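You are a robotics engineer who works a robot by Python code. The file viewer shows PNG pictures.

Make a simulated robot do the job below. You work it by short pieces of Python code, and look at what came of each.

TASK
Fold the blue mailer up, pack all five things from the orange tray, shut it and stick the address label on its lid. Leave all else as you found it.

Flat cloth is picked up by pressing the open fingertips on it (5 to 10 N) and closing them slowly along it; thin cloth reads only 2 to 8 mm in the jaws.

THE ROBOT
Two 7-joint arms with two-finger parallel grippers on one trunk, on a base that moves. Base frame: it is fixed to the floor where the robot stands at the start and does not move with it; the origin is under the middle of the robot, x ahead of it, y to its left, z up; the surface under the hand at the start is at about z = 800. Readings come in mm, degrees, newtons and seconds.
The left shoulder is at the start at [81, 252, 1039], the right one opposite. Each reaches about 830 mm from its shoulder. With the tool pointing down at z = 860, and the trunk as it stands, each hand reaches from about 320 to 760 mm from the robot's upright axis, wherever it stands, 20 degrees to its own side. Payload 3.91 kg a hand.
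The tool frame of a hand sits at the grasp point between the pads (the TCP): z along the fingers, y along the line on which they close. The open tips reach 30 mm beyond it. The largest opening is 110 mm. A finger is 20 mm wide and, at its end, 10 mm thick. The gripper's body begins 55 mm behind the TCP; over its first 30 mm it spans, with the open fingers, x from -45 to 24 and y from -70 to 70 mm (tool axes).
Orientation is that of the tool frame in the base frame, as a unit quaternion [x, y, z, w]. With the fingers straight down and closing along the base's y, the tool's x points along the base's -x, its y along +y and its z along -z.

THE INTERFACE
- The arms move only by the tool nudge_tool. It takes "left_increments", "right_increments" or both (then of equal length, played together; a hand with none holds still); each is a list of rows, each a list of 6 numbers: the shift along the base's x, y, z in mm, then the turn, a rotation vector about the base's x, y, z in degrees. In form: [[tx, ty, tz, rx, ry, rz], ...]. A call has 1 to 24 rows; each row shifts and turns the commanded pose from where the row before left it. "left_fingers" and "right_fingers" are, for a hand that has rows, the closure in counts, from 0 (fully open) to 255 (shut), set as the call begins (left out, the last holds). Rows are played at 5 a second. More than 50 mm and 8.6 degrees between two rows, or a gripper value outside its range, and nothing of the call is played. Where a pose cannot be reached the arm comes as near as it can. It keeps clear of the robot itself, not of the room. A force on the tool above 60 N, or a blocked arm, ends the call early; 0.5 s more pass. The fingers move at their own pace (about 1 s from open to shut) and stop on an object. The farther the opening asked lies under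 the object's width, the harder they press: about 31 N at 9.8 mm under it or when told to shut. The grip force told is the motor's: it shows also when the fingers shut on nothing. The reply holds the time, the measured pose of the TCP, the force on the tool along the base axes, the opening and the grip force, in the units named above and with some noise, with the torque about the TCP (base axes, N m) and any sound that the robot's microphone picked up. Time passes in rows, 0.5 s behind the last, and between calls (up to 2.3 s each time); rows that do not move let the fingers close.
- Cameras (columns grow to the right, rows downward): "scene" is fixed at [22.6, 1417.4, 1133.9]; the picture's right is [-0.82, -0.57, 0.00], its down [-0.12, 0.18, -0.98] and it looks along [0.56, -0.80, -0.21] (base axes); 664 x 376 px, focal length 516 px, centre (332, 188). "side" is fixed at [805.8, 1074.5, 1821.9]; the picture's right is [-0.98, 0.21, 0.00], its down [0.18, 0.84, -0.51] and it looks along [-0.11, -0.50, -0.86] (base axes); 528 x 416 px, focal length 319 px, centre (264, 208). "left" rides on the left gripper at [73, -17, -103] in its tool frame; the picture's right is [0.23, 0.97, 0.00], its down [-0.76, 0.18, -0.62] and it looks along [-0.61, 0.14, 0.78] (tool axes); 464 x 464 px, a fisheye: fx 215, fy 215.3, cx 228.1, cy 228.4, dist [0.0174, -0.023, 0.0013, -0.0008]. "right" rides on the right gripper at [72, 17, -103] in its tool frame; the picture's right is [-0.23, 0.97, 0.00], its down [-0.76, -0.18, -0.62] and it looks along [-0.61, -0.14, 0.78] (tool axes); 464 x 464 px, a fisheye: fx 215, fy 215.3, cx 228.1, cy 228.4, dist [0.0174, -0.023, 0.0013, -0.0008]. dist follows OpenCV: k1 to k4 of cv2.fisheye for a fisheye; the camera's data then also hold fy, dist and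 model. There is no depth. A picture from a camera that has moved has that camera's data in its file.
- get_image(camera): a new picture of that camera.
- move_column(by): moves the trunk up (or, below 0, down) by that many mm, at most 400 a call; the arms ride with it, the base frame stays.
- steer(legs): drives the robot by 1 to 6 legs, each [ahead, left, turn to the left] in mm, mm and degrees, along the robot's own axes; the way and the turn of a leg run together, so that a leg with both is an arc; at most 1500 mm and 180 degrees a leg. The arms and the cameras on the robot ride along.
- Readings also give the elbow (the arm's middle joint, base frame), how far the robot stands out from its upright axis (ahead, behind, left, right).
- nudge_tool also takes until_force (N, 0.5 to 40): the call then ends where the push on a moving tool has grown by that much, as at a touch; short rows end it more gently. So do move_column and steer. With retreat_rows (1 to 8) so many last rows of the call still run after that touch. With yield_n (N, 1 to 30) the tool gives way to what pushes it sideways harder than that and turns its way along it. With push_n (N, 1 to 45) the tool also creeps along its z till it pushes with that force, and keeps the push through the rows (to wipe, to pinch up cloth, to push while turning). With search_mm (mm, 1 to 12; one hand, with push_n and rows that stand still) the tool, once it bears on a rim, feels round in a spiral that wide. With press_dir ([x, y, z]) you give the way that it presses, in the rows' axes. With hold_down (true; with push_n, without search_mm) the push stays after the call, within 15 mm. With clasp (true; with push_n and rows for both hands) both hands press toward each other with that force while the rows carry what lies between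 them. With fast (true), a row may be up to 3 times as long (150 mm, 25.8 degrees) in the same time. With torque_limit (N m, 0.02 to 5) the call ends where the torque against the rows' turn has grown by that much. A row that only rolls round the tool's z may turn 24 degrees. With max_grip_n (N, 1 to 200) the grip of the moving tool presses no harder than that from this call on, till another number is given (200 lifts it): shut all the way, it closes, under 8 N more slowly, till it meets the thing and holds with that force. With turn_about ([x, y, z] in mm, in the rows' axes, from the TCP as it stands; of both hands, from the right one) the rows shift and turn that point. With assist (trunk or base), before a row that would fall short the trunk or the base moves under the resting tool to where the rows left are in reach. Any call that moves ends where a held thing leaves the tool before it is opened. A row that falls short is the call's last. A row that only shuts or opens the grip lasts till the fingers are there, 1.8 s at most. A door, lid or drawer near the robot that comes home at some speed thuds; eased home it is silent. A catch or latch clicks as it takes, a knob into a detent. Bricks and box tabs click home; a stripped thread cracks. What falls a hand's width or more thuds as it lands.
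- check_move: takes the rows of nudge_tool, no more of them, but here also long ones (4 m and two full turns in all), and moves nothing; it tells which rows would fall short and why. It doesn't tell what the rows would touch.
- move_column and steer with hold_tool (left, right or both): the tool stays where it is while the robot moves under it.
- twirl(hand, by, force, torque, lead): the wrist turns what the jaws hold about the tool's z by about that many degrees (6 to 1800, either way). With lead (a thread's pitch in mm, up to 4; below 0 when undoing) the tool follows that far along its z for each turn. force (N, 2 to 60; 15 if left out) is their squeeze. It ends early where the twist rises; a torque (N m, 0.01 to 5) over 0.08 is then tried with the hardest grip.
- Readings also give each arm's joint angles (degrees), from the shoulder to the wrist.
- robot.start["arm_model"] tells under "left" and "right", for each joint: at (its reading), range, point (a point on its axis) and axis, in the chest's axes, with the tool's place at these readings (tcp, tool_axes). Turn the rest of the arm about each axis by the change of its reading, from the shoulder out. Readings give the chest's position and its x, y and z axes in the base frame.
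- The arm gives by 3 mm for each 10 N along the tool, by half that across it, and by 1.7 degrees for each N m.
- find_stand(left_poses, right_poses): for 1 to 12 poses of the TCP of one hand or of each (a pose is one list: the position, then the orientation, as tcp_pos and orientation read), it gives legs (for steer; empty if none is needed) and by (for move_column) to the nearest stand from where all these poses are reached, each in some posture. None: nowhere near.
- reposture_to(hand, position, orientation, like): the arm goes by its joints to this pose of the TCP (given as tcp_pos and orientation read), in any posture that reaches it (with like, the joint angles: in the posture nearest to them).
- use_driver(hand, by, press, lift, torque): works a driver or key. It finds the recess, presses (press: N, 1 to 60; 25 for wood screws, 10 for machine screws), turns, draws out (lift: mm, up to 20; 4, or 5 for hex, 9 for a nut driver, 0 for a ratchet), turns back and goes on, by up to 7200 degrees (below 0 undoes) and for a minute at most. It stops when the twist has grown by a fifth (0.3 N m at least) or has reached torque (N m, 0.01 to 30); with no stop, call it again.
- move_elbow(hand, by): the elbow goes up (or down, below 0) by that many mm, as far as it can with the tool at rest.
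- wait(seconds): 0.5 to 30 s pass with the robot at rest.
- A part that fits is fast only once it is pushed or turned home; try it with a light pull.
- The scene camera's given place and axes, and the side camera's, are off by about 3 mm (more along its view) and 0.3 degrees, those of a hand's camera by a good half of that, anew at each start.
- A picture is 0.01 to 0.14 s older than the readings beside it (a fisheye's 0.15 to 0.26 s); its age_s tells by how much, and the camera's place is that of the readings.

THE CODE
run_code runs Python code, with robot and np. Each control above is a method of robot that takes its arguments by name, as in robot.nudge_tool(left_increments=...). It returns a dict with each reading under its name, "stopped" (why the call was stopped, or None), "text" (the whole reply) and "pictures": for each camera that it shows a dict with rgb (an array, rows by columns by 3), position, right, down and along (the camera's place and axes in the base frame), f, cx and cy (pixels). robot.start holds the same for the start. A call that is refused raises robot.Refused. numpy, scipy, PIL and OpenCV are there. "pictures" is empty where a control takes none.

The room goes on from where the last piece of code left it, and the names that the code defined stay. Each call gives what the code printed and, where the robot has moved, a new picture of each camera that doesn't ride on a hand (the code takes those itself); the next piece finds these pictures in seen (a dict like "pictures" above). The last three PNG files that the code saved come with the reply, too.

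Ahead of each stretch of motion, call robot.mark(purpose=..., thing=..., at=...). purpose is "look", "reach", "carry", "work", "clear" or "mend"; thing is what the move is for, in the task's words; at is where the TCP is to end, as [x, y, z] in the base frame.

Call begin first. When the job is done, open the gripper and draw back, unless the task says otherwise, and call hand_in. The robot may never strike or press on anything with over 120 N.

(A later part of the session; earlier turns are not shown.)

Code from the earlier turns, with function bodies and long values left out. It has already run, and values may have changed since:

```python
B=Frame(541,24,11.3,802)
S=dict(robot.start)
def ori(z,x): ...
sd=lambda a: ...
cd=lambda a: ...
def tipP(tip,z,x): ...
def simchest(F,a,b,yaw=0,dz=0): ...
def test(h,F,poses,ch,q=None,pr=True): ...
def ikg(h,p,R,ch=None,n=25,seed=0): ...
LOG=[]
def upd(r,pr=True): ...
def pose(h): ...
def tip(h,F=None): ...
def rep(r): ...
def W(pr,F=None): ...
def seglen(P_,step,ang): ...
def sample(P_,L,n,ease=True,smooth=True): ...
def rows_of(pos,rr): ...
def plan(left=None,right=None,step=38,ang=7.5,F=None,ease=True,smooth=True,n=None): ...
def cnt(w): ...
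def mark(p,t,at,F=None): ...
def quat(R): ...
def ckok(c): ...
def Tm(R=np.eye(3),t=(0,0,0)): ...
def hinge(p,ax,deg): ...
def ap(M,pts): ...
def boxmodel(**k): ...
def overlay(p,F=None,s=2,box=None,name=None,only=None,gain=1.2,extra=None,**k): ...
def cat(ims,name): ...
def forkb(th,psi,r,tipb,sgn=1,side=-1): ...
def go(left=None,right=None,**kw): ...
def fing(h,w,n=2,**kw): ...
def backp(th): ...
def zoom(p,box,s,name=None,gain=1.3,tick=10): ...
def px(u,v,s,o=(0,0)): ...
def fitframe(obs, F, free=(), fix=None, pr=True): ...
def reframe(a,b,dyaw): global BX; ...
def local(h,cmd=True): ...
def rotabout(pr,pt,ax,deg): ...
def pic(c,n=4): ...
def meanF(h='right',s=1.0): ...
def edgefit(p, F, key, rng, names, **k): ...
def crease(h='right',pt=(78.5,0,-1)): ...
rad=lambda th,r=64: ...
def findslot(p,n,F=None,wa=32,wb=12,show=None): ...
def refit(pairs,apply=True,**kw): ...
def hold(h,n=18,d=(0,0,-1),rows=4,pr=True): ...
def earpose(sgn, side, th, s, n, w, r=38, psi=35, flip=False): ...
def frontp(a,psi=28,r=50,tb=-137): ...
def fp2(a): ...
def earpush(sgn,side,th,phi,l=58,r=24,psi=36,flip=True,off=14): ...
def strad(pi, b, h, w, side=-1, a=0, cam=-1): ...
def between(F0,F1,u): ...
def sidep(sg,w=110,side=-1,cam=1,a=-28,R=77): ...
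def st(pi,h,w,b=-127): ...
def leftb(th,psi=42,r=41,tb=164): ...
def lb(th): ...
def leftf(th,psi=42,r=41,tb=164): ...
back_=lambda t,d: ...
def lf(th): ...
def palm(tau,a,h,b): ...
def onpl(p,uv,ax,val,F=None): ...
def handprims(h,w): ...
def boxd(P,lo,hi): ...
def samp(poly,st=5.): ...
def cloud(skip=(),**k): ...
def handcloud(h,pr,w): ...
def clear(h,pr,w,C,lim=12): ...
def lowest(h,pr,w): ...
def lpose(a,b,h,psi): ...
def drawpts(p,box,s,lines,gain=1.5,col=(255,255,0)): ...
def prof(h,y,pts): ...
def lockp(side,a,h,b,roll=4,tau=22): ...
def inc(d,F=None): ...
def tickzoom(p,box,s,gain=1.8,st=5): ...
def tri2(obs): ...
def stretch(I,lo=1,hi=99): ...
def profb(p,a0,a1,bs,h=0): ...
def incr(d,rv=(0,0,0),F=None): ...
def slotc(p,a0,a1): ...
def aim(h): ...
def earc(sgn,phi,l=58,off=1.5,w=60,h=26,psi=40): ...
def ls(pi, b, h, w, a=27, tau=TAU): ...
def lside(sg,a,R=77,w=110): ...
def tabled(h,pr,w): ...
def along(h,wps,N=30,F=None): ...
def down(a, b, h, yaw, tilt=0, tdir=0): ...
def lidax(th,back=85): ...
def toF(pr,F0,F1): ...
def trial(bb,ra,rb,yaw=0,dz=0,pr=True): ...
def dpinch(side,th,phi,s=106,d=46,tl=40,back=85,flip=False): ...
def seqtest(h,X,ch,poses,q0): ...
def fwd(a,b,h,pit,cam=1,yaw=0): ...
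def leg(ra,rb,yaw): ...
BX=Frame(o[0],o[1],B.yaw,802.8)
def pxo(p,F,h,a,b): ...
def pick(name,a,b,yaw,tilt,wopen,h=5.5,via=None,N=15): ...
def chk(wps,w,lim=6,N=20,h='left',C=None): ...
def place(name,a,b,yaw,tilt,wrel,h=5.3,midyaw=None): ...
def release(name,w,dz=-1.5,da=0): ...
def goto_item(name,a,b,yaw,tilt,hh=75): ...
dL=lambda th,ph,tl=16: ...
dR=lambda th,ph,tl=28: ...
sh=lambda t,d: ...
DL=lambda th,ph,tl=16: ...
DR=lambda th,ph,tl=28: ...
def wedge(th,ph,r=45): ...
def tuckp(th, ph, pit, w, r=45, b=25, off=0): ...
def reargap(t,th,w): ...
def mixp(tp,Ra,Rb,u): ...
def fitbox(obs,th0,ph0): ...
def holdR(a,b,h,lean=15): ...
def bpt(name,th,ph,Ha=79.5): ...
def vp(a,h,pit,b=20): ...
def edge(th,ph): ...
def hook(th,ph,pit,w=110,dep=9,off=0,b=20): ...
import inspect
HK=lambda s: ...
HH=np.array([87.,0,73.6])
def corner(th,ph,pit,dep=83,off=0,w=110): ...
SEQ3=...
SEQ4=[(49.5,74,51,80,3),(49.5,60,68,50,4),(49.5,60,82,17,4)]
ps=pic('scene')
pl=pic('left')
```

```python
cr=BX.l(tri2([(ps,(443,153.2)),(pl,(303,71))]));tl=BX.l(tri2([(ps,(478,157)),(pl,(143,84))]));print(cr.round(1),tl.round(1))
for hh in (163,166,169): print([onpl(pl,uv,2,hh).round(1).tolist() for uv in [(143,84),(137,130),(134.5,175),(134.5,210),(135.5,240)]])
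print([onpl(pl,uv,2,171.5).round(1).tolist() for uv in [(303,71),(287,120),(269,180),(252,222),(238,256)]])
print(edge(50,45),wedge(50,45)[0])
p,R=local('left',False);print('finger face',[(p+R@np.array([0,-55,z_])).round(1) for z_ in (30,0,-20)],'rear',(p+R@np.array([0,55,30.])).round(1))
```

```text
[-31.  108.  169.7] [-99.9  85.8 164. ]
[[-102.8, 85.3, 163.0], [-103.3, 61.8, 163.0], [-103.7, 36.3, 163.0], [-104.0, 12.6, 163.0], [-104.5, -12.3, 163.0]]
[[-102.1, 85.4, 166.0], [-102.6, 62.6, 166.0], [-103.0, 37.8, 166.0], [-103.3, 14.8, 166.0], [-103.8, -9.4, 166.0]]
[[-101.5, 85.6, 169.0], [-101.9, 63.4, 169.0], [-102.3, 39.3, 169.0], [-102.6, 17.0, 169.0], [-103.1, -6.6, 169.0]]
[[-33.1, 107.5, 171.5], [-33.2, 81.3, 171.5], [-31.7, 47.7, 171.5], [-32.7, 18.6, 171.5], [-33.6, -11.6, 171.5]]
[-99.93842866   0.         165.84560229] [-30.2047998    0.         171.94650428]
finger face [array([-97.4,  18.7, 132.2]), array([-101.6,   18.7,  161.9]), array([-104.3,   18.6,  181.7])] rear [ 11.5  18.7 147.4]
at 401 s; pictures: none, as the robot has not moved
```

```python
from scipy.optimize import brentq
def gapf(t,th,w=110):
    y=t[1][:,1]*np.sign(t[1][0,1]);P_=t[0]+30*t[1][:,2]+y*w/2;nl=np.array([cd(th),0,sd(th)])
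    return min((P_-HH)@nl,(P_+10*y-HH)@nl)-1.5
def sq(th,ph,dep,off=0,gap=-0.5):
    pit=brentq(lambda p_:gapf(hook(th,ph,p_,dep=dep,off=off),th)-gap,50,120);return (th,ph,round(pit,1),dep,off)
SEQ5=[sq(51,44,19,1.5,-1),sq(51.5,53,19,0,-1),sq(52,63,17),sq(53,75,15),sq(55,88,12),sq(57,99,10),sq(58,106,9)]
for s in SEQ5:
    t=HK(s);T=t[0]+30*t[1][:,2];y=t[1][:,1]*np.sign(t[1][0,1])
    print(s,'delta',round(s[0]+s[1]-90+s[2]-90,1),'edge',edge(s[0],s[1]).round(0)[[0,2]],'front in',(T-55*y).round(0)[[0,2]],'rear',(T+55*y).round(0)[[0,2]],reargap(t,s[0],110))
pd=pic('side',8);ps=pic('scene',8)
cat([tickzoom(ps,(450,170,495,245),12,gain=2.4,st=5),tickzoom(pd,(290,140,350,200),15,gain=2.4,st=5)],'a.png')
```

```text
(51, 44, 92.3, 19, 1.5) delta 7.3 edge [-102.  164.] front in [-105.  145.] rear [  5. 140.] (np.float64(-1.0), np.float64(47.0))
(51.5, 53, 88.0, 19, 0) delta 12.5 edge [-101.  151.] front in [-101.  132.] rear [  9. 136.] (np.float64(-0.9), np.float64(53.0))
(52, 63, 84.2, 17, 0) delta 19.2 edge [-97. 138.] front in [-96. 121.] rear [ 13. 132.] (np.float64(-0.6), np.float64(59.0))
(53, 75, 80.7, 15, 0) delta 28.7 edge [-90. 123.] front in [-89. 108.] rear [ 20. 125.] (np.float64(-0.5), np.float64(68.0))
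(55, 88, 78.5, 12, 0) delta 41.5 edge [-80. 105.] front in [-79.  94.] rear [ 29. 115.] (np.float64(-0.5), np.float64(81.0))
(57, 99, 78.0, 10, 0) delta 54.0 edge [-70.  93.] front in [-68.  83.] rear [ 39. 106.] (np.float64(-0.5), np.float64(95.0))
(58, 106, 78.7, 9, 0) delta 62.7 edge [-62.  87.] front in [-61.  78.] rear [ 47. 100.] (np.float64(-0.4), np.float64(105.0))
at 401 s; pictures: a.png
```

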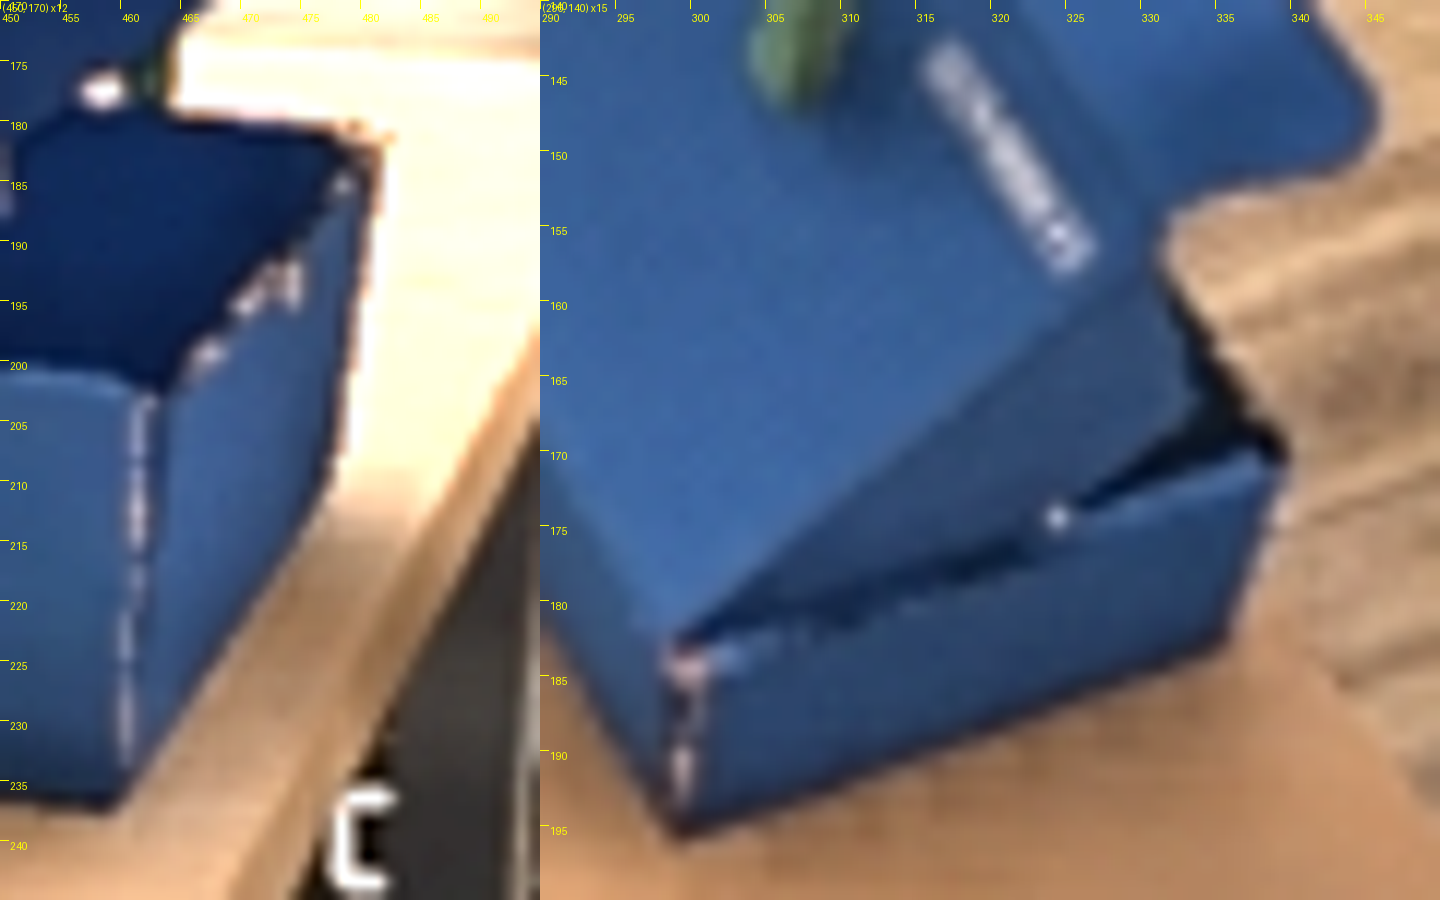

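```python
print('front wall top',onpl(ps,(463.7,202),1,119).round(1),onpl(ps,(481.5,182.3),1,-122).round(1),'side cam',onpl(pd,(339.3,170),2,73.6).round(1),onpl(pd,(333,161),2,73.6).round(1))
mark('work','tuck flap of the mailer lid',HK(SEQ5[3])[0])
r=go(left=[HK(SEQ5[0])],n=3,pr=False)
r=go(left=[HK(s) for s in SEQ5[1:4]],n=9,until_force=22)
ps=pic('scene');pl=pic('left')
cat([tickzoom(ps,(400,100,520,220),7,gain=1.6,st=10),tickzoom(pl,(60,0,400,300),2.8,gain=2.0,st=20)],'a.png')
```

```text
front wall top [-78.7 119.   74. ] [ -83.2 -122.    68.9] side cam [-82.1 119.3  73.6] [-82.1  72.6  73.6]
t 404.3 stopped None
  left tip [-34.8  19.1 117.9] z [ 0.18 -0.   -0.98] F [-3.3 -2.2  5.5] M [ 0.07 -0.48  0.18] w 109.9 g 0.0 q [138, 9, -94, 80, 95, -88, -19]
  right tip [   0.6 -125.2   73.7] z [ 0.01  0.27 -0.96] F [ 0.5 -0.  23.4] M [0.21 0.32 0.01] w 59.7 g 0.4 q [137, 33, -104, 80, -66, 74, -46]
  > left joints allow a turn about the tool's z of: [150.0, -190.0]
at 404 s; pictures: scene, side, a.png
```

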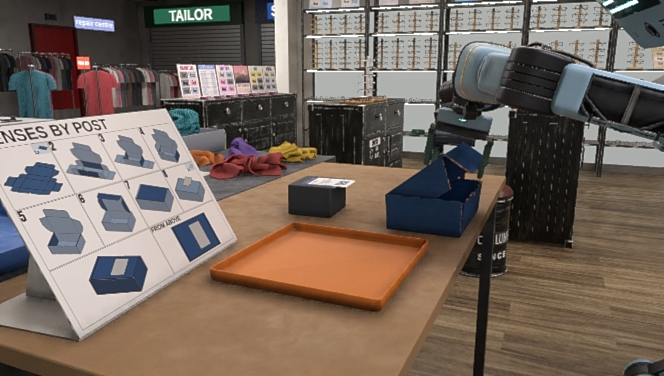

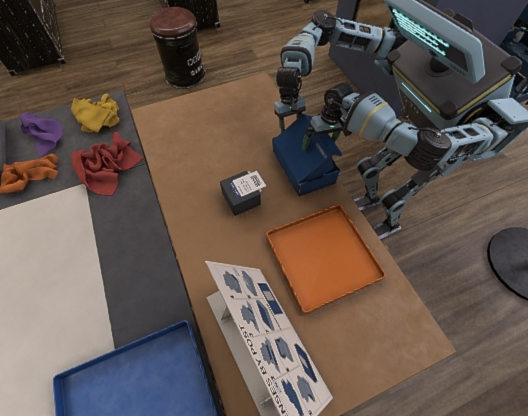

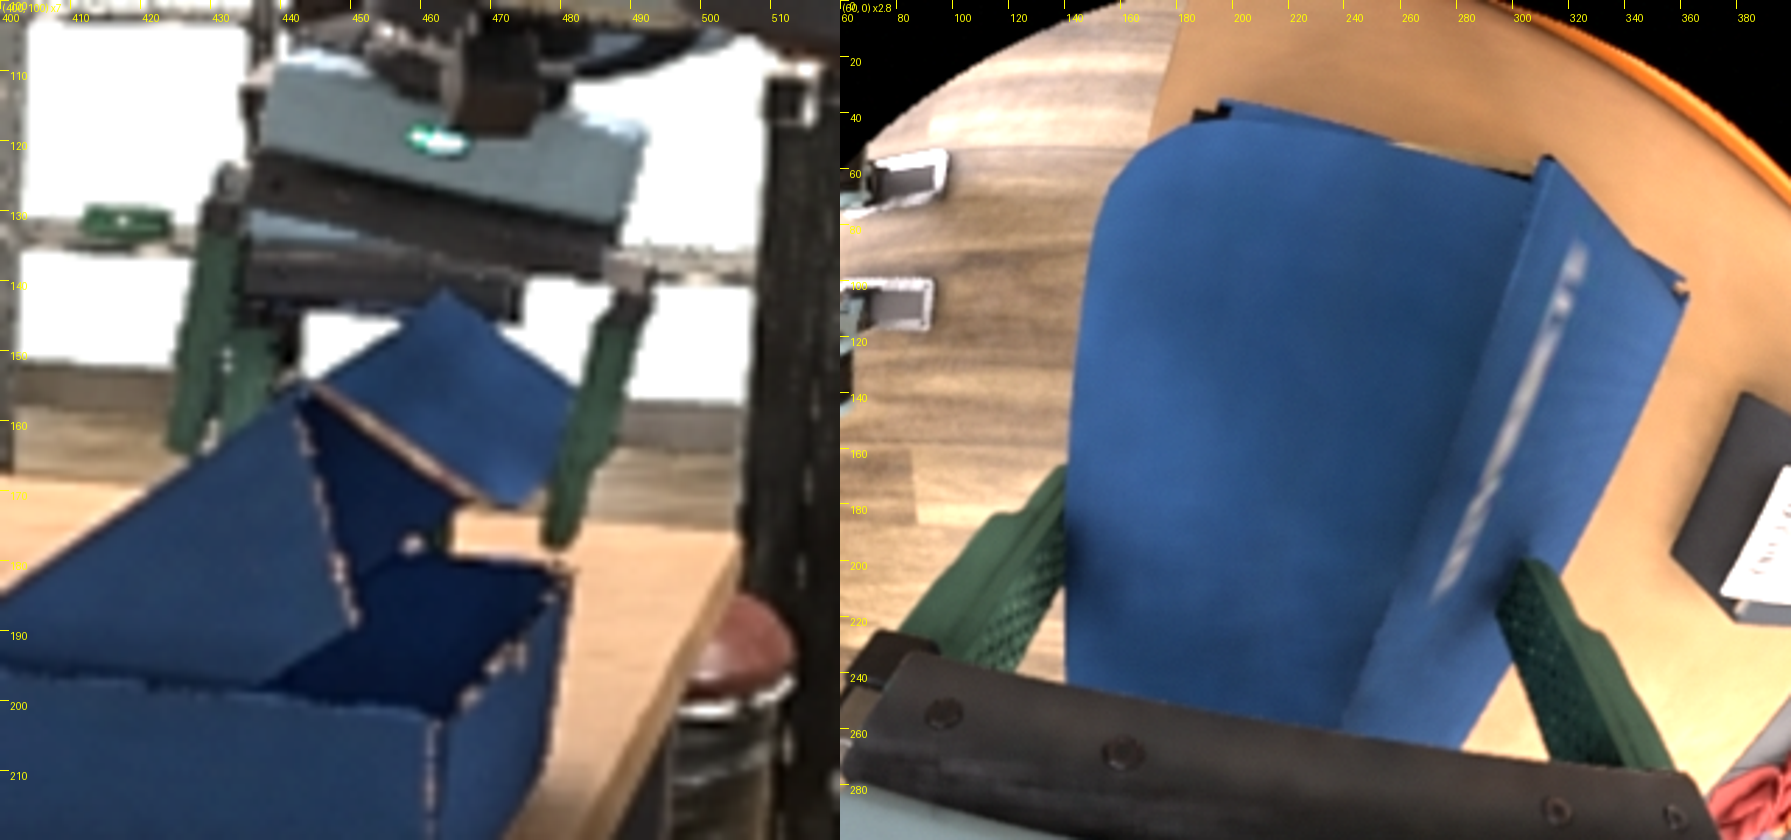

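```python
cr=BX.l(tri2([(ps,(444,154.5)),(pl,(307.5,64))]));tl=BX.l(tri2([(ps,(473.5,172)),(pl,(152,82))]));print(cr.round(1),tl.round(1),edge(53,75),edge(52,69))
print('front wall top L (hand cam)',onpl(pl,(187,40),2,73.6).round(1),onpl(pl,(196,35.5),2,73.6).round(1),'hinge L',onpl(pl,(363,105),2,75).round(1))
SEQ6=[sq(55,88,12,0,-1),sq(57,98,10,0,-1),sq(58,103,8,0,-1)]
for s in SEQ6:
    t=HK(s);T=t[0]+30*t[1][:,2];y=t[1][:,1]*np.sign(t[1][0,1]);print(s,edge(s[0],s[1]).round(0)[[0,2]],'front in',(T-55*y).round(0)[[0,2]])
mark('work','tuck flap of the mailer lid',HK(SEQ6[-1])[0])
r=go(left=[HK(s) for s in SEQ6],n=9,until_force=16)
ps=pic('scene');pl=pic('left')
cat([tickzoom(ps,(400,110,510,230),7.5,gain=1.8,st=10),tickzoom(pl,(60,0,400,300),2.8,gain=2.0,st=20)],'a.png')
```

```text
[-32.9 107.5 167. ] [-91.6  85.3 131.6] [-90.35198579   0.         122.58139527] [-93.56735635   0.         131.74354048]
front wall top L (hand cam) [-82.5 119.   73.6] [-76.9 123.8  73.6] hinge L [ 86.3 116.2  75. ]
(55, 88, 78.8, 12, 0) [-80. 105.] front in [-79.  94.]
(57, 98, 78.2, 10, 0) [-71.  93.] front in [-70.  84.]
(58, 103, 78.9, 8, 0) [-66.  88.] front in [-65.  80.]
t 406.5 stopped None
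  left tip [-9.1 18.3 94.7] z [ 0.22 -0.   -0.97] F [ 0.3 -2.8  8.6] M [-0.04 -0.7   0.06] w 109.9 g 0.1 q [136, 8, -95, 77, 91, -85, -21]
  right tip [   0.5 -125.2   73.7] z [ 0.01  0.27 -0.96] F [-0.  -0.6 22.9] M [0.24 0.33 0.01] w 59.7 g 0.3 q [137, 33, -104, 80, -66, 74, -46]
  > left joints allow a turn about the tool's z of: [150.0, -190.0]
at 407 s; pictures: scene, side, a.png
```

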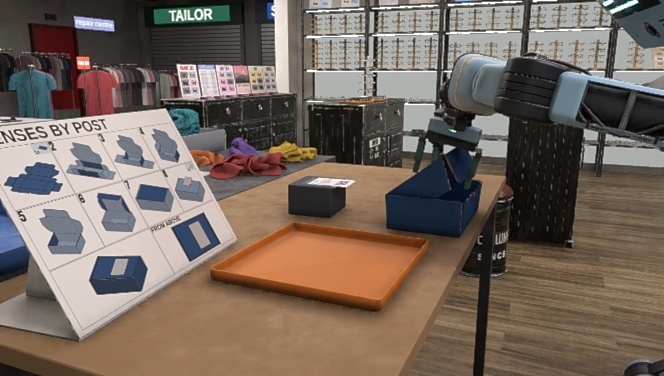

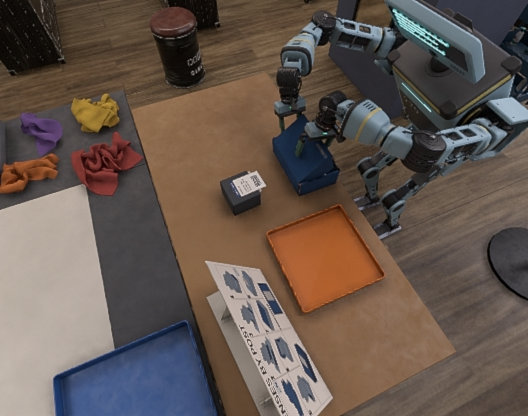

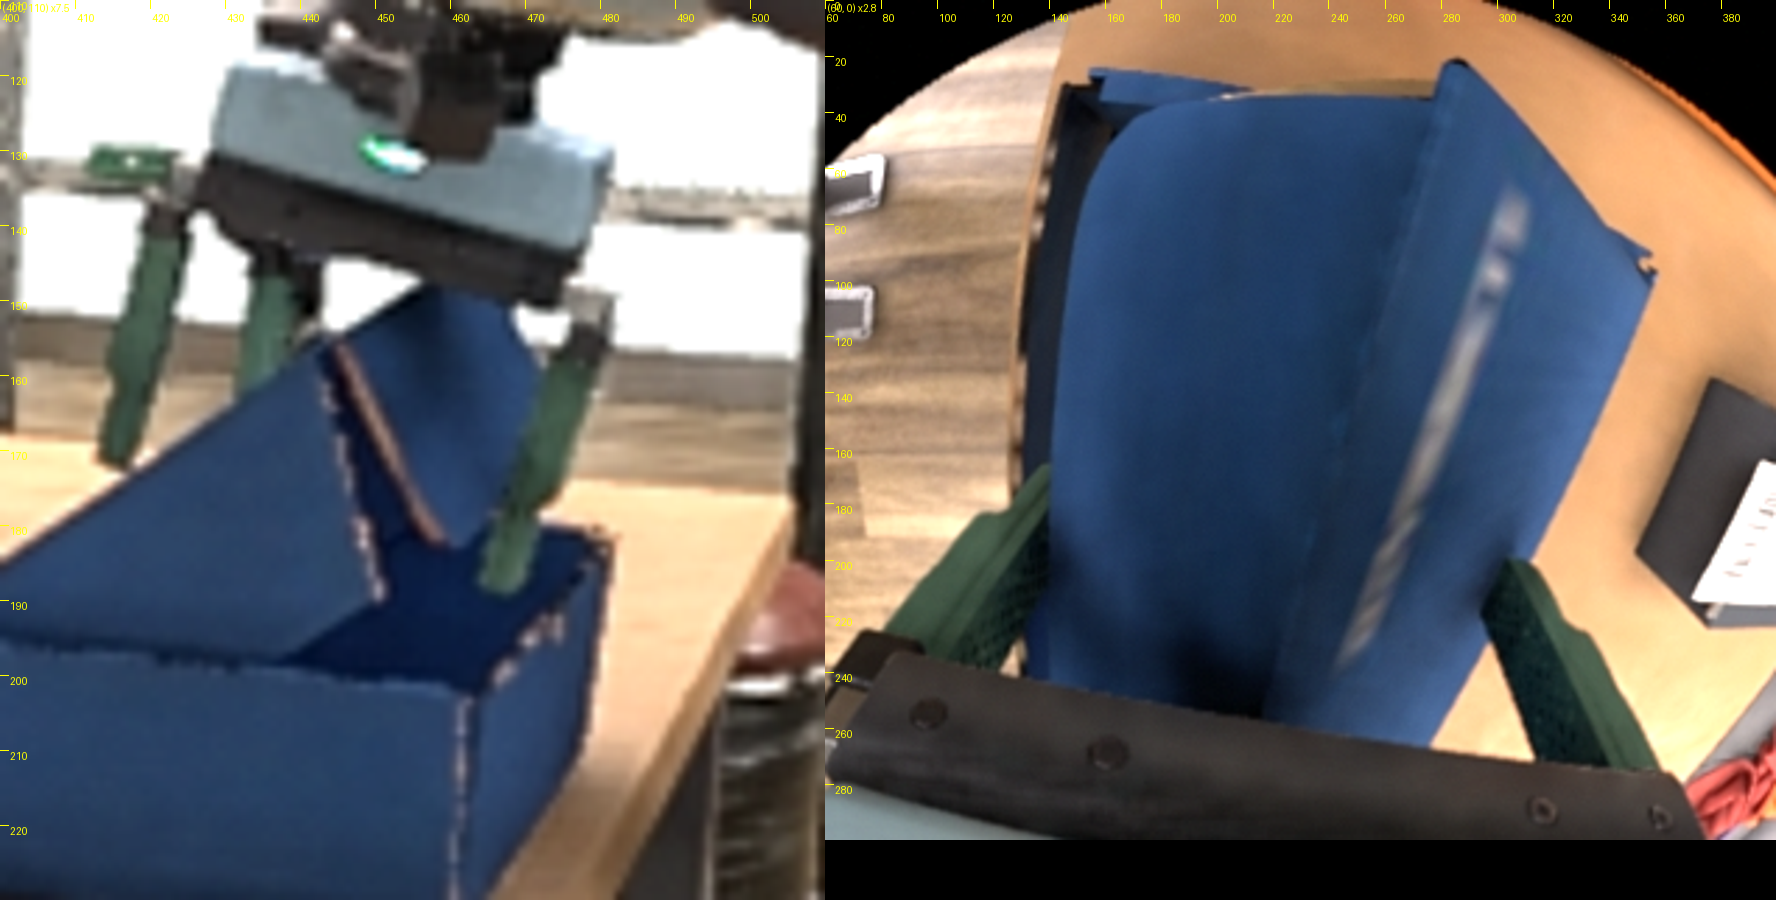

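```python
def ft(a,h,pit,w=110,b=20):
    y=np.array([sd(pit),0,cd(pit)]);return tipP(np.array([a,b,h])+y*w/2,[cd(pit),0,-sd(pit)],[0,1,0])
WP2=[ft(-70,77,81),ft(-71.5,76,84.5),ft(-72,76,87.5)]
mark('work','lid of the mailer',WP2[-1][0])
r=go(left=WP2,n=9,until_force=20)
ps=pic('scene');pl=pic('left')
cat([tickzoom(ps,(380,125,500,245),7,gain=1.8,st=10),tickzoom(pl,(60,0,400,300),2.8,gain=2.0,st=20)],'a.png')
```

```text
t 408.2 stopped stopped in row 6 (left hand): the force on the tool changed by as much as was asked; the commanded pose now lies on the row's line, as far along as the tool got
  left tip [-10.2  18.8  94.5] z [ 0.2  -0.01 -0.98] F [-1.6 -0.8  1.2] M [-0.01  0.11 -0.02] w 109.9 g 0.1 q [135, 8, -94, 76, 92, -86, -22]
  right tip [   0.5 -125.2   73.7] z [ 0.01  0.27 -0.96] F [-1.7 -0.5 24.6] M [ 0.27  0.37 -0.02] w 59.7 g 0.1 q [137, 33, -104, 80, -66, 74, -46]
  > left joints allow a turn about the tool's z of: [150.0, -190.0]
  > stopped in row 6 (left hand): the force on the tool changed by as much as was asked; the commanded pose now lies on the row's line, as far along as the tool got
at 408 s; pictures: scene, side, a.png
```

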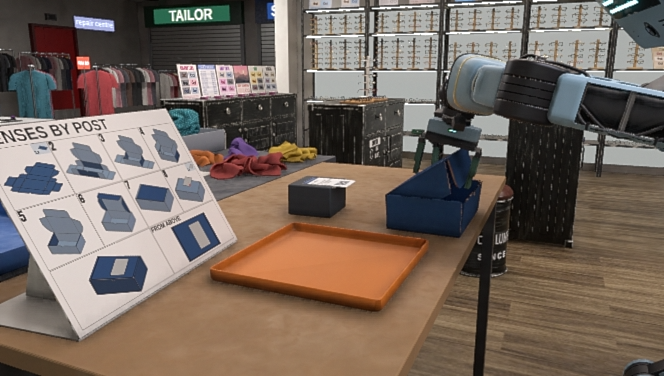

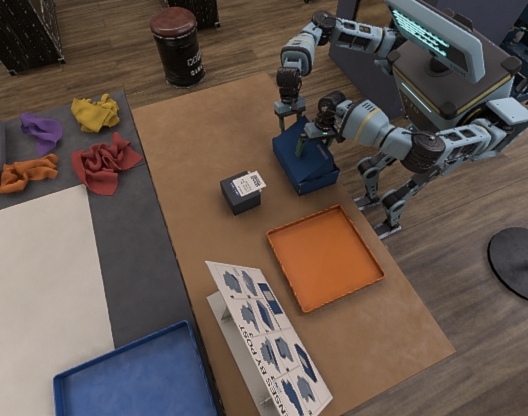

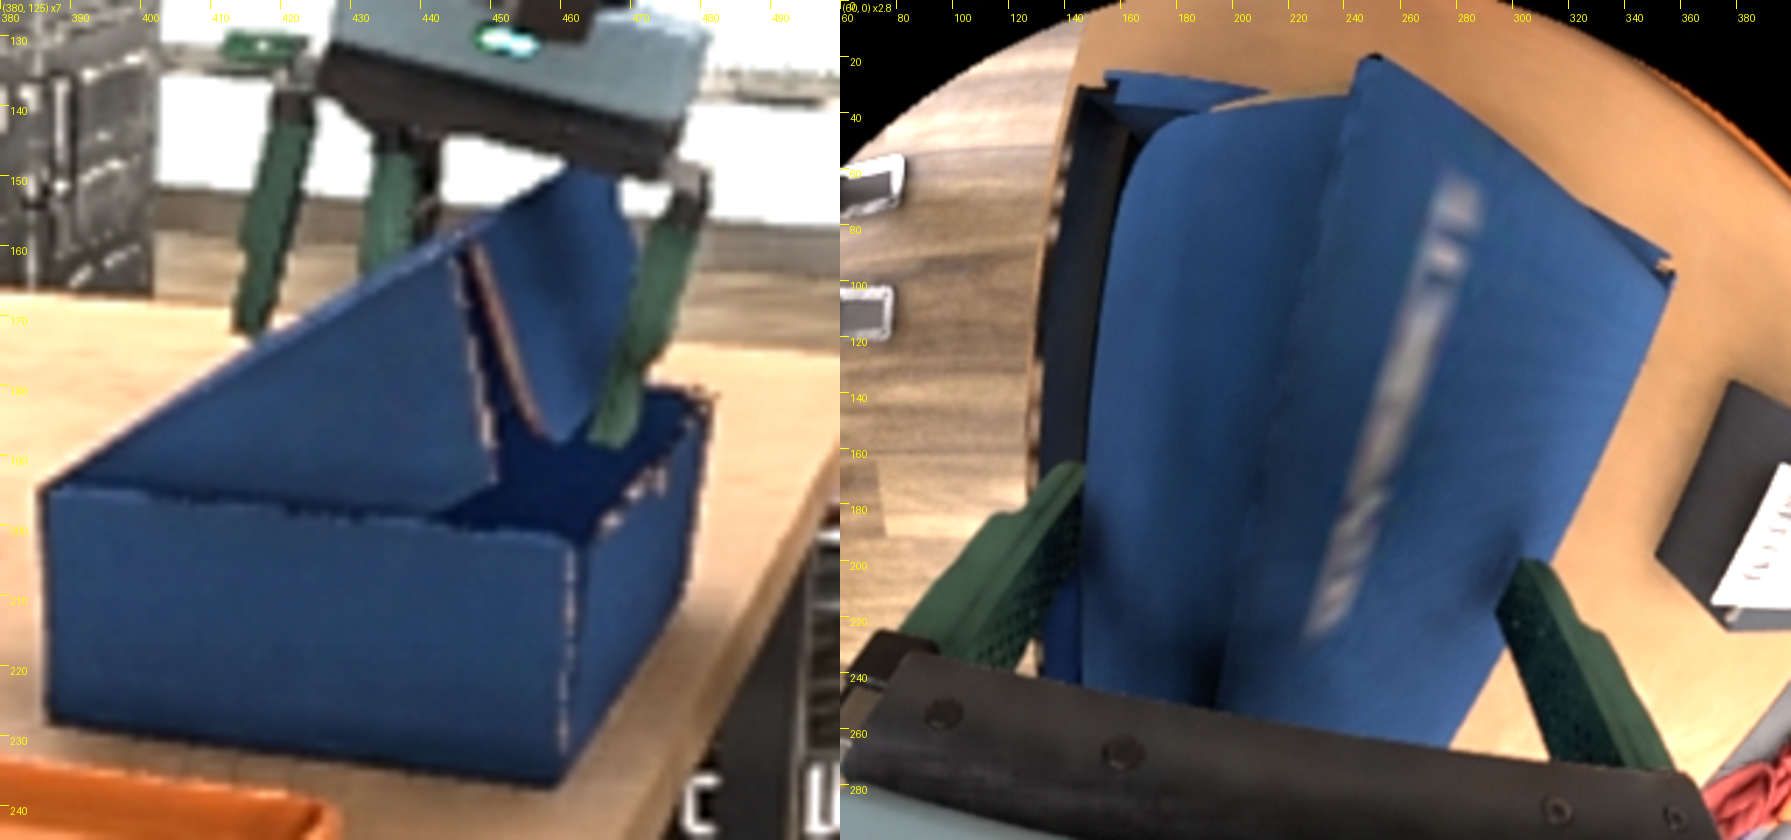

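```python
cr=BX.l(tri2([(ps,(446.5,159.7)),(pl,(241,33))]));tl=BX.l(tri2([(ps,(458.5,188.5)),(pl,(160,70))]));print(cr.round(1),tl.round(1))
for hh in (86,90): print([onpl(pl,uv,2,hh).round(1).tolist() for uv in [(160,70),(152,110),(147.5,165),(146.5,210),(147,240)]])
print('wall',[onpl(pl,uv,2,73.6).round(1).tolist() for uv in [(146,33),(139,70),(134,110),(131.5,160),(133,235)]])
print('hinge',onpl(pl,(358,98),2,75).round(1),onpl(pl,(315,197),2,75).round(1),onpl(pl,(277,266),2,75).round(1))
p,R=local('left',False);print('front in',(p+R@np.array([0,-55,30.])).round(1),'rear',(p+R@np.array([0,55,30.])).round(1))
print(LOG[-1])
prr=pic('right');pd=pic('side',8)
cat([zoom(prr,(0,0,464,300),2.2,gain=2),tickzoom(pd,(265,105,350,200),8,gain=2.2,st=10)],'a.png')
```

```text
[-38.6 107.5 156.8] [-64.3  92.5  95.6]
[[-66.9, 92.3, 86.0], [-68.2, 66.6, 86.0], [-68.2, 28.6, 86.0], [-68.3, -9.2, 86.0], [-68.4, -41.1, 86.0]]
[[-66.5, 92.3, 90.0], [-67.8, 67.3, 90.0], [-67.8, 30.4, 90.0], [-67.8, -6.3, 90.0], [-68.0, -37.3, 90.0]]
wall [[-82.1, 118.4, 73.6], [-81.9, 91.8, 73.6], [-82.0, 63.8, 73.6], [-82.0, 26.4, 73.6], [-83.0, -47.4, 73.6]]
hinge [ 85.1 116.   75. ] [83.8 12.2 75. ] [ 81.8 -89.3  75. ]
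front in [-64.   19.2  83.4] rear [ 43.7  18.5 105.6]
clock: 408.2
left_tcp_pos: [462.7, 333.7, 926.7]
left_orientation: [0.633, 0.768, 0.077, 0.066]
left_contact_force: [-1.4, -1.1, 1.2]
left_moment: [-0.03, 0.11, -0.02]
left_width: 109.9
left_grasp_force: 0.1
left_joint angles: [135.3, 7.6, -94.4, 75.8, 91.5, -85.6, -22.2]
left_elbow: [235.5, 565.1, 1105.5]
right_tcp_pos: [509.0, 187.7, 905.4]
right_orientation: [0.631, 0.764, 0.089, -0.104]
right_contact_force: [-1.6, -0.8, 24.6]
right_still pressing with: 24
right_moment: [0.19, 0.42, -0.02]
right_width: 59.7
right_grasp_force: 0.1
right_joint angles: [137.3, 33.2, -103.9, 80.5, -66.4, 74.5, -46.1]
right_elbow: [331.0, -101.9, 1102.8]
left joints allow a turn about the tool's z of: [150.0, -190.0]
trunk travel left (down, up): [-302.0, 213.0]
robot x, y, heading: [-112.6, 226.3, 11.4]
stands out: [660.0, 317.0, 332.0, 485.0]
chest position: [-53.7, 237.3, 1050.7]
chest axes: [[0.8179, 0.1656, -0.551], [-0.1986, 0.9801, -0.0003], [0.54, 0.1096, 0.8345]]
stopped in row 6 (left hand): the force on the tool changed by as much as was asked; the commanded pose now lies on the row's line, as far along as the tool got
at 408 s; pictures: a.png
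```

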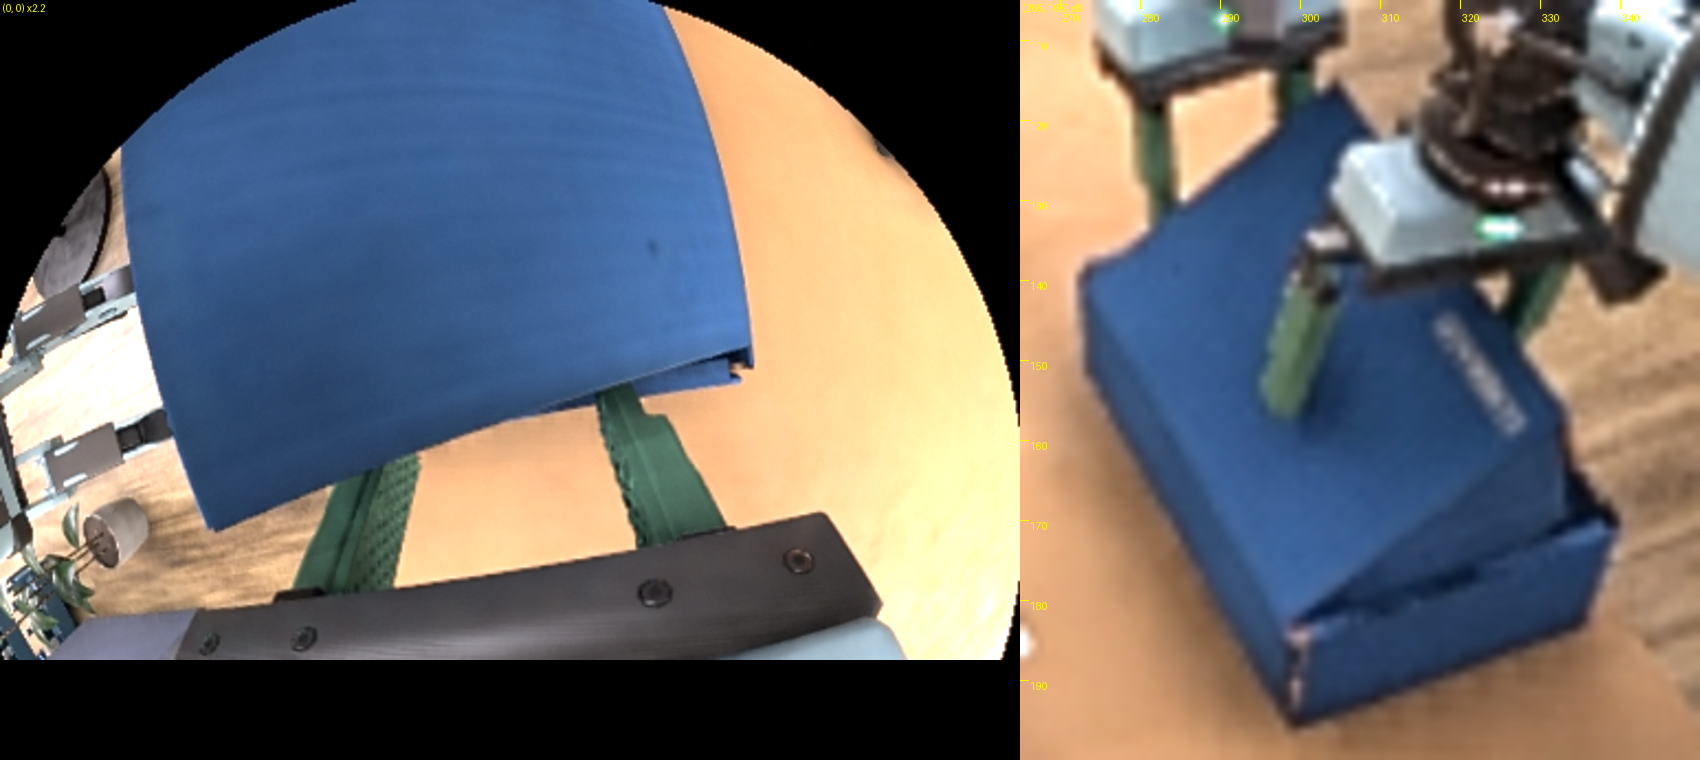

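```python
WP2=[ft(-66,77,79.5,b=22),ft(-69,77,83,b=27),ft(-72,77,86,b=31)]
mark('work','lid of the mailer',WP2[-1][0])
r=go(left=WP2,n=10,until_force=33)
ps=pic('scene');pl=pic('left')
cat([tickzoom(ps,(380,125,500,245),7,gain=1.8,st=10),tickzoom(pl,(60,0,400,300),2.8,gain=2.0,st=20)],'a.png')
```

```text
t 410.6 stopped None
  left tip [-16.8  26.2  88.1] z [ 0.09 -0.01 -1.  ] F [-1.3 -6.1  9.5] M [-0.15 -0.56 -0.27] w 109.9 g 0.5 q [133, 8, -93, 72, 95, -89, -26]
  right tip [   0.6 -125.1   73.7] z [ 0.01  0.27 -0.96] F [ 0.6 -0.4 24.4] M [ 0.27  0.42 -0.01] w 59.7 g 0.1 q [137, 33, -104, 80, -66, 74, -46]
  > left joints allow a turn about the tool's z of: [140.0, -200.0]
at 411 s; pictures: scene, side, a.png
```

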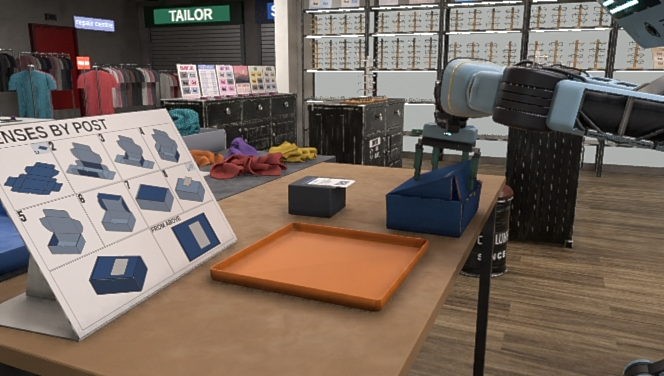

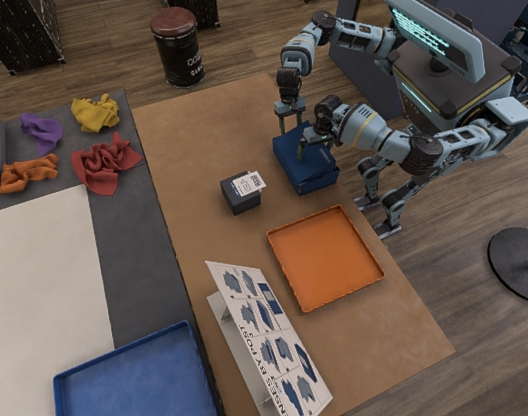

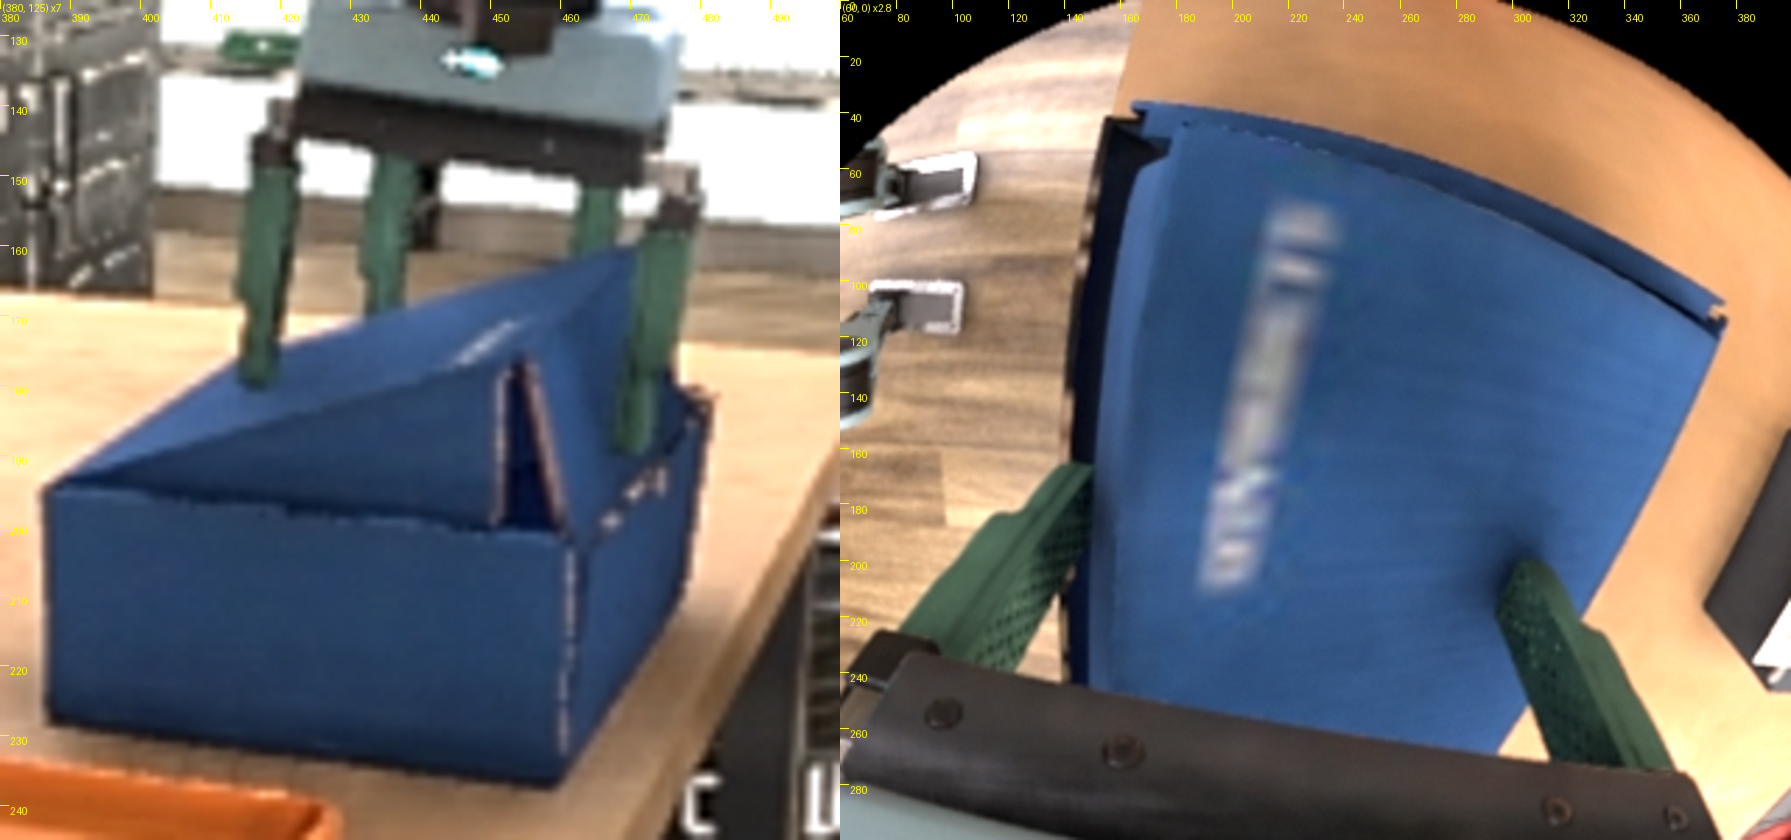

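```python
def rt(a,h,pit=90,b=20,w=110):
    y=np.array([sd(pit),0,cd(pit)]);return tipP(np.array([a,b,h])-y*w/2,[cd(pit),0,-sd(pit)],[0,1,0])
WP3=[rt(26,101,86,27),rt(-10,114,88,22),rt(-44,122,90,15)]
WP4=[rt(-49,100,90,15),rt(-51,70,90,15)]
go(left=WP3+WP4,dry=True)
mark('reach','lid of the mailer',WP3[-1][0])
r=go(left=WP3,n=6)
mark('work','lid of the mailer',rt(-51,74,90,15)[0])
r=go(left=WP4,n=10,until_force=14)
ps=pic('scene');pl=pic('left')
cat([tickzoom(ps,(380,125,500,245),7,gain=1.8,st=10),tickzoom(pl,(124,0,464,300),2.8,gain=2.0,st=20)],'a.png')
```

```text
5 rows every row is in reach
t 412.2 stopped None
  left tip [-97.   15.2 124.7] z [ 0.  0. -1.] F [-0.1 -0.7 -0.3] M [0.01 0.04 0.01] w 109.9 g 0.0 q [138, 9, -90, 85, 103, -94, -14]
  right tip [   0.6 -124.6   73.6] z [ 0.01  0.27 -0.96] F [-0.3 -0.8 23.7] M [ 0.25  0.35 -0.01] w 59.7 g 0.1 q [138, 33, -104, 81, -66, 75, -46]
  > left joints allow a turn about the tool's z of: [150.0, -210.0]
t 414.9 stopped None
  left tip [-104.4   15.    72.7] z [ 0.01  0.   -1.  ] F [-0.6  0.7  2.6] M [ 0.01 -0.14  0.  ] w 109.8 g 0.1 q [134, 10, -93, 89, 100, -89, -12]
  right tip [   1.1 -125.1   74.9] z [ 0.01  0.27 -0.96] F [-0.2  0.1 23.5] M [0.24 0.32 0.01] w 59.7 g 0.1 q [138, 33, -104, 80, -66, 75, -46]
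  > left joints allow a turn about the tool's z of: [160.0, -200.0]
at 415 s; pictures: scene, side, a.png
```

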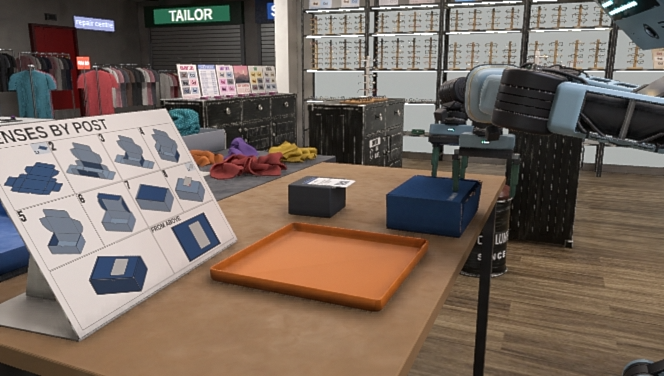

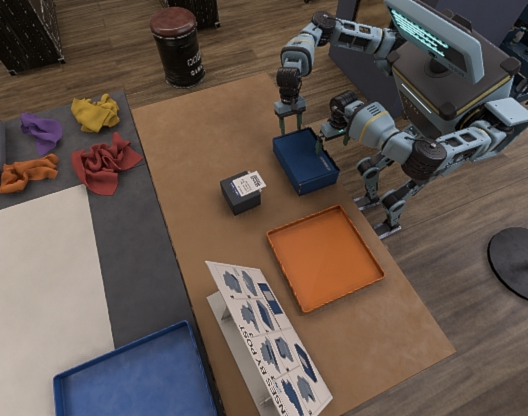

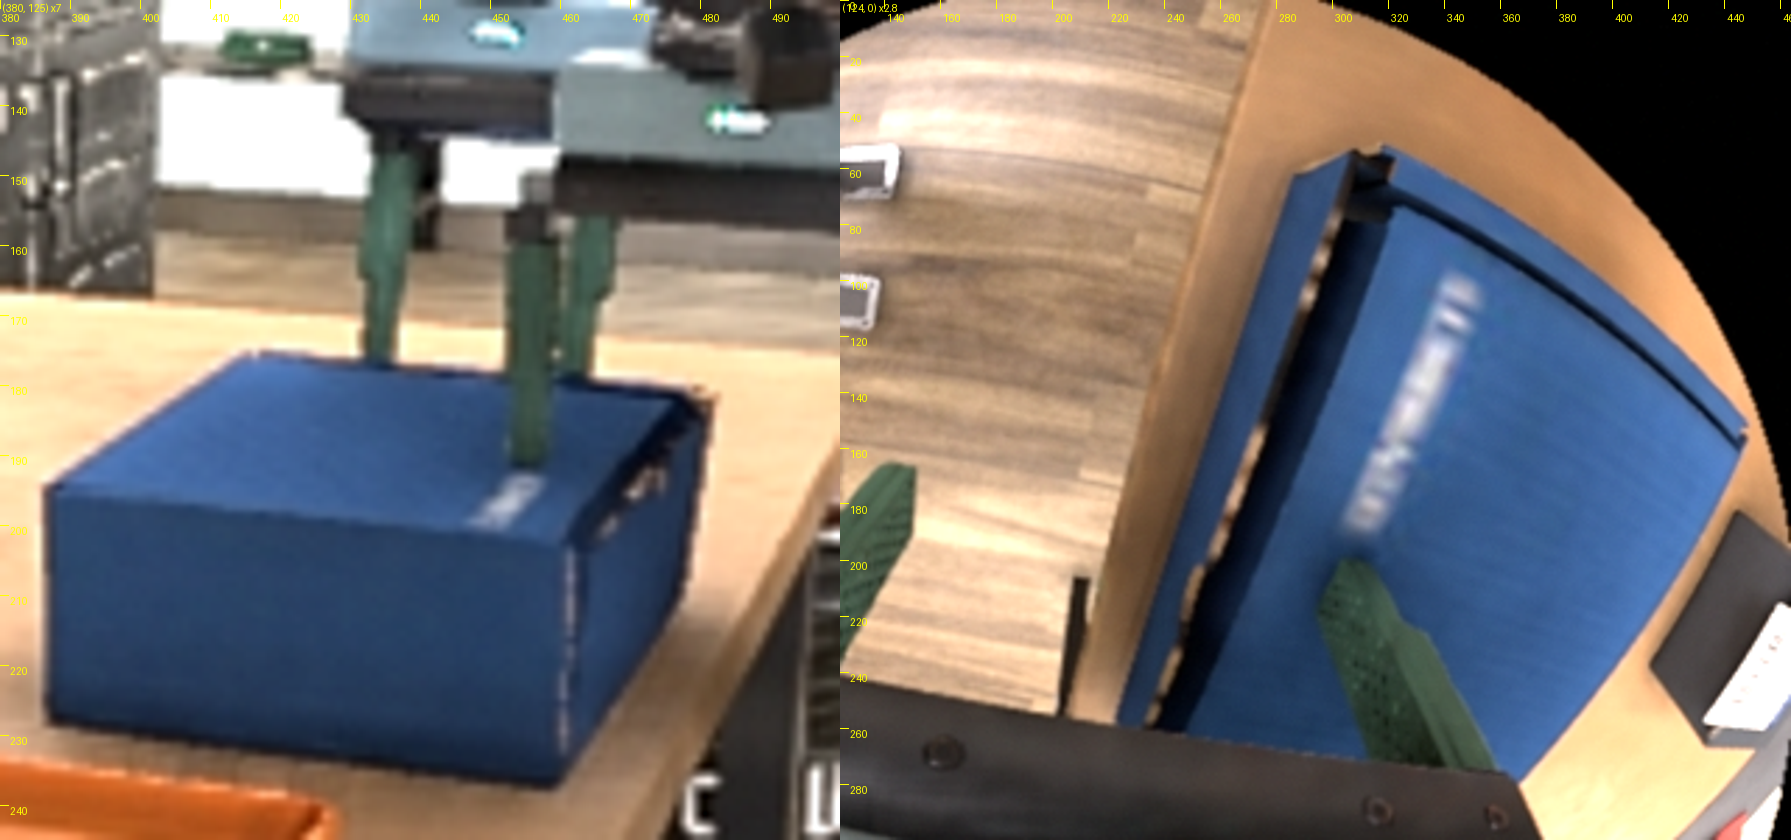

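```python
GL=toF(fwd(218,338,72.5,36,yaw=4.5),B,BX);PRE=back_(GL,38)
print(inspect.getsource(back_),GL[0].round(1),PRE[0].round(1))
WL=[vp(-100,100,89,b=16),vp(-60,135,78,b=22)]
go(left=WL+[vp(60,135,55,b=30),PRE,GL],dry=True)
mark('clear','lid of the mailer',WL[-1][0])
r=go(left=WL,lw=40,n=6)
robot_t=S['clock']
ps=pic('scene',8);pl=pic('left')
cat([tickzoom(ps,(380,125,500,245),7,gain=1.8,st=10),tickzoom(pl,(124,0,464,300),2.8,gain=2.0,st=20)],'a.png')
```

```text
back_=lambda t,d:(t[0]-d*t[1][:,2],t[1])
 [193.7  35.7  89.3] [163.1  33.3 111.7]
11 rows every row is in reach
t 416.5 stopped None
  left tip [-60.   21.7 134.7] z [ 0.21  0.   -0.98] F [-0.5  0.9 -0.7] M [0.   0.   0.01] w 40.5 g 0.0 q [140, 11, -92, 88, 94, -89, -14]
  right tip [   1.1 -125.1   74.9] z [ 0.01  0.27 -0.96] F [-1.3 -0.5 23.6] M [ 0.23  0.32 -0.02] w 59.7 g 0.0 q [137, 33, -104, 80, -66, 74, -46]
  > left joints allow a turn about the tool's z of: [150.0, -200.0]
at 417 s; pictures: scene, side, a.png
```

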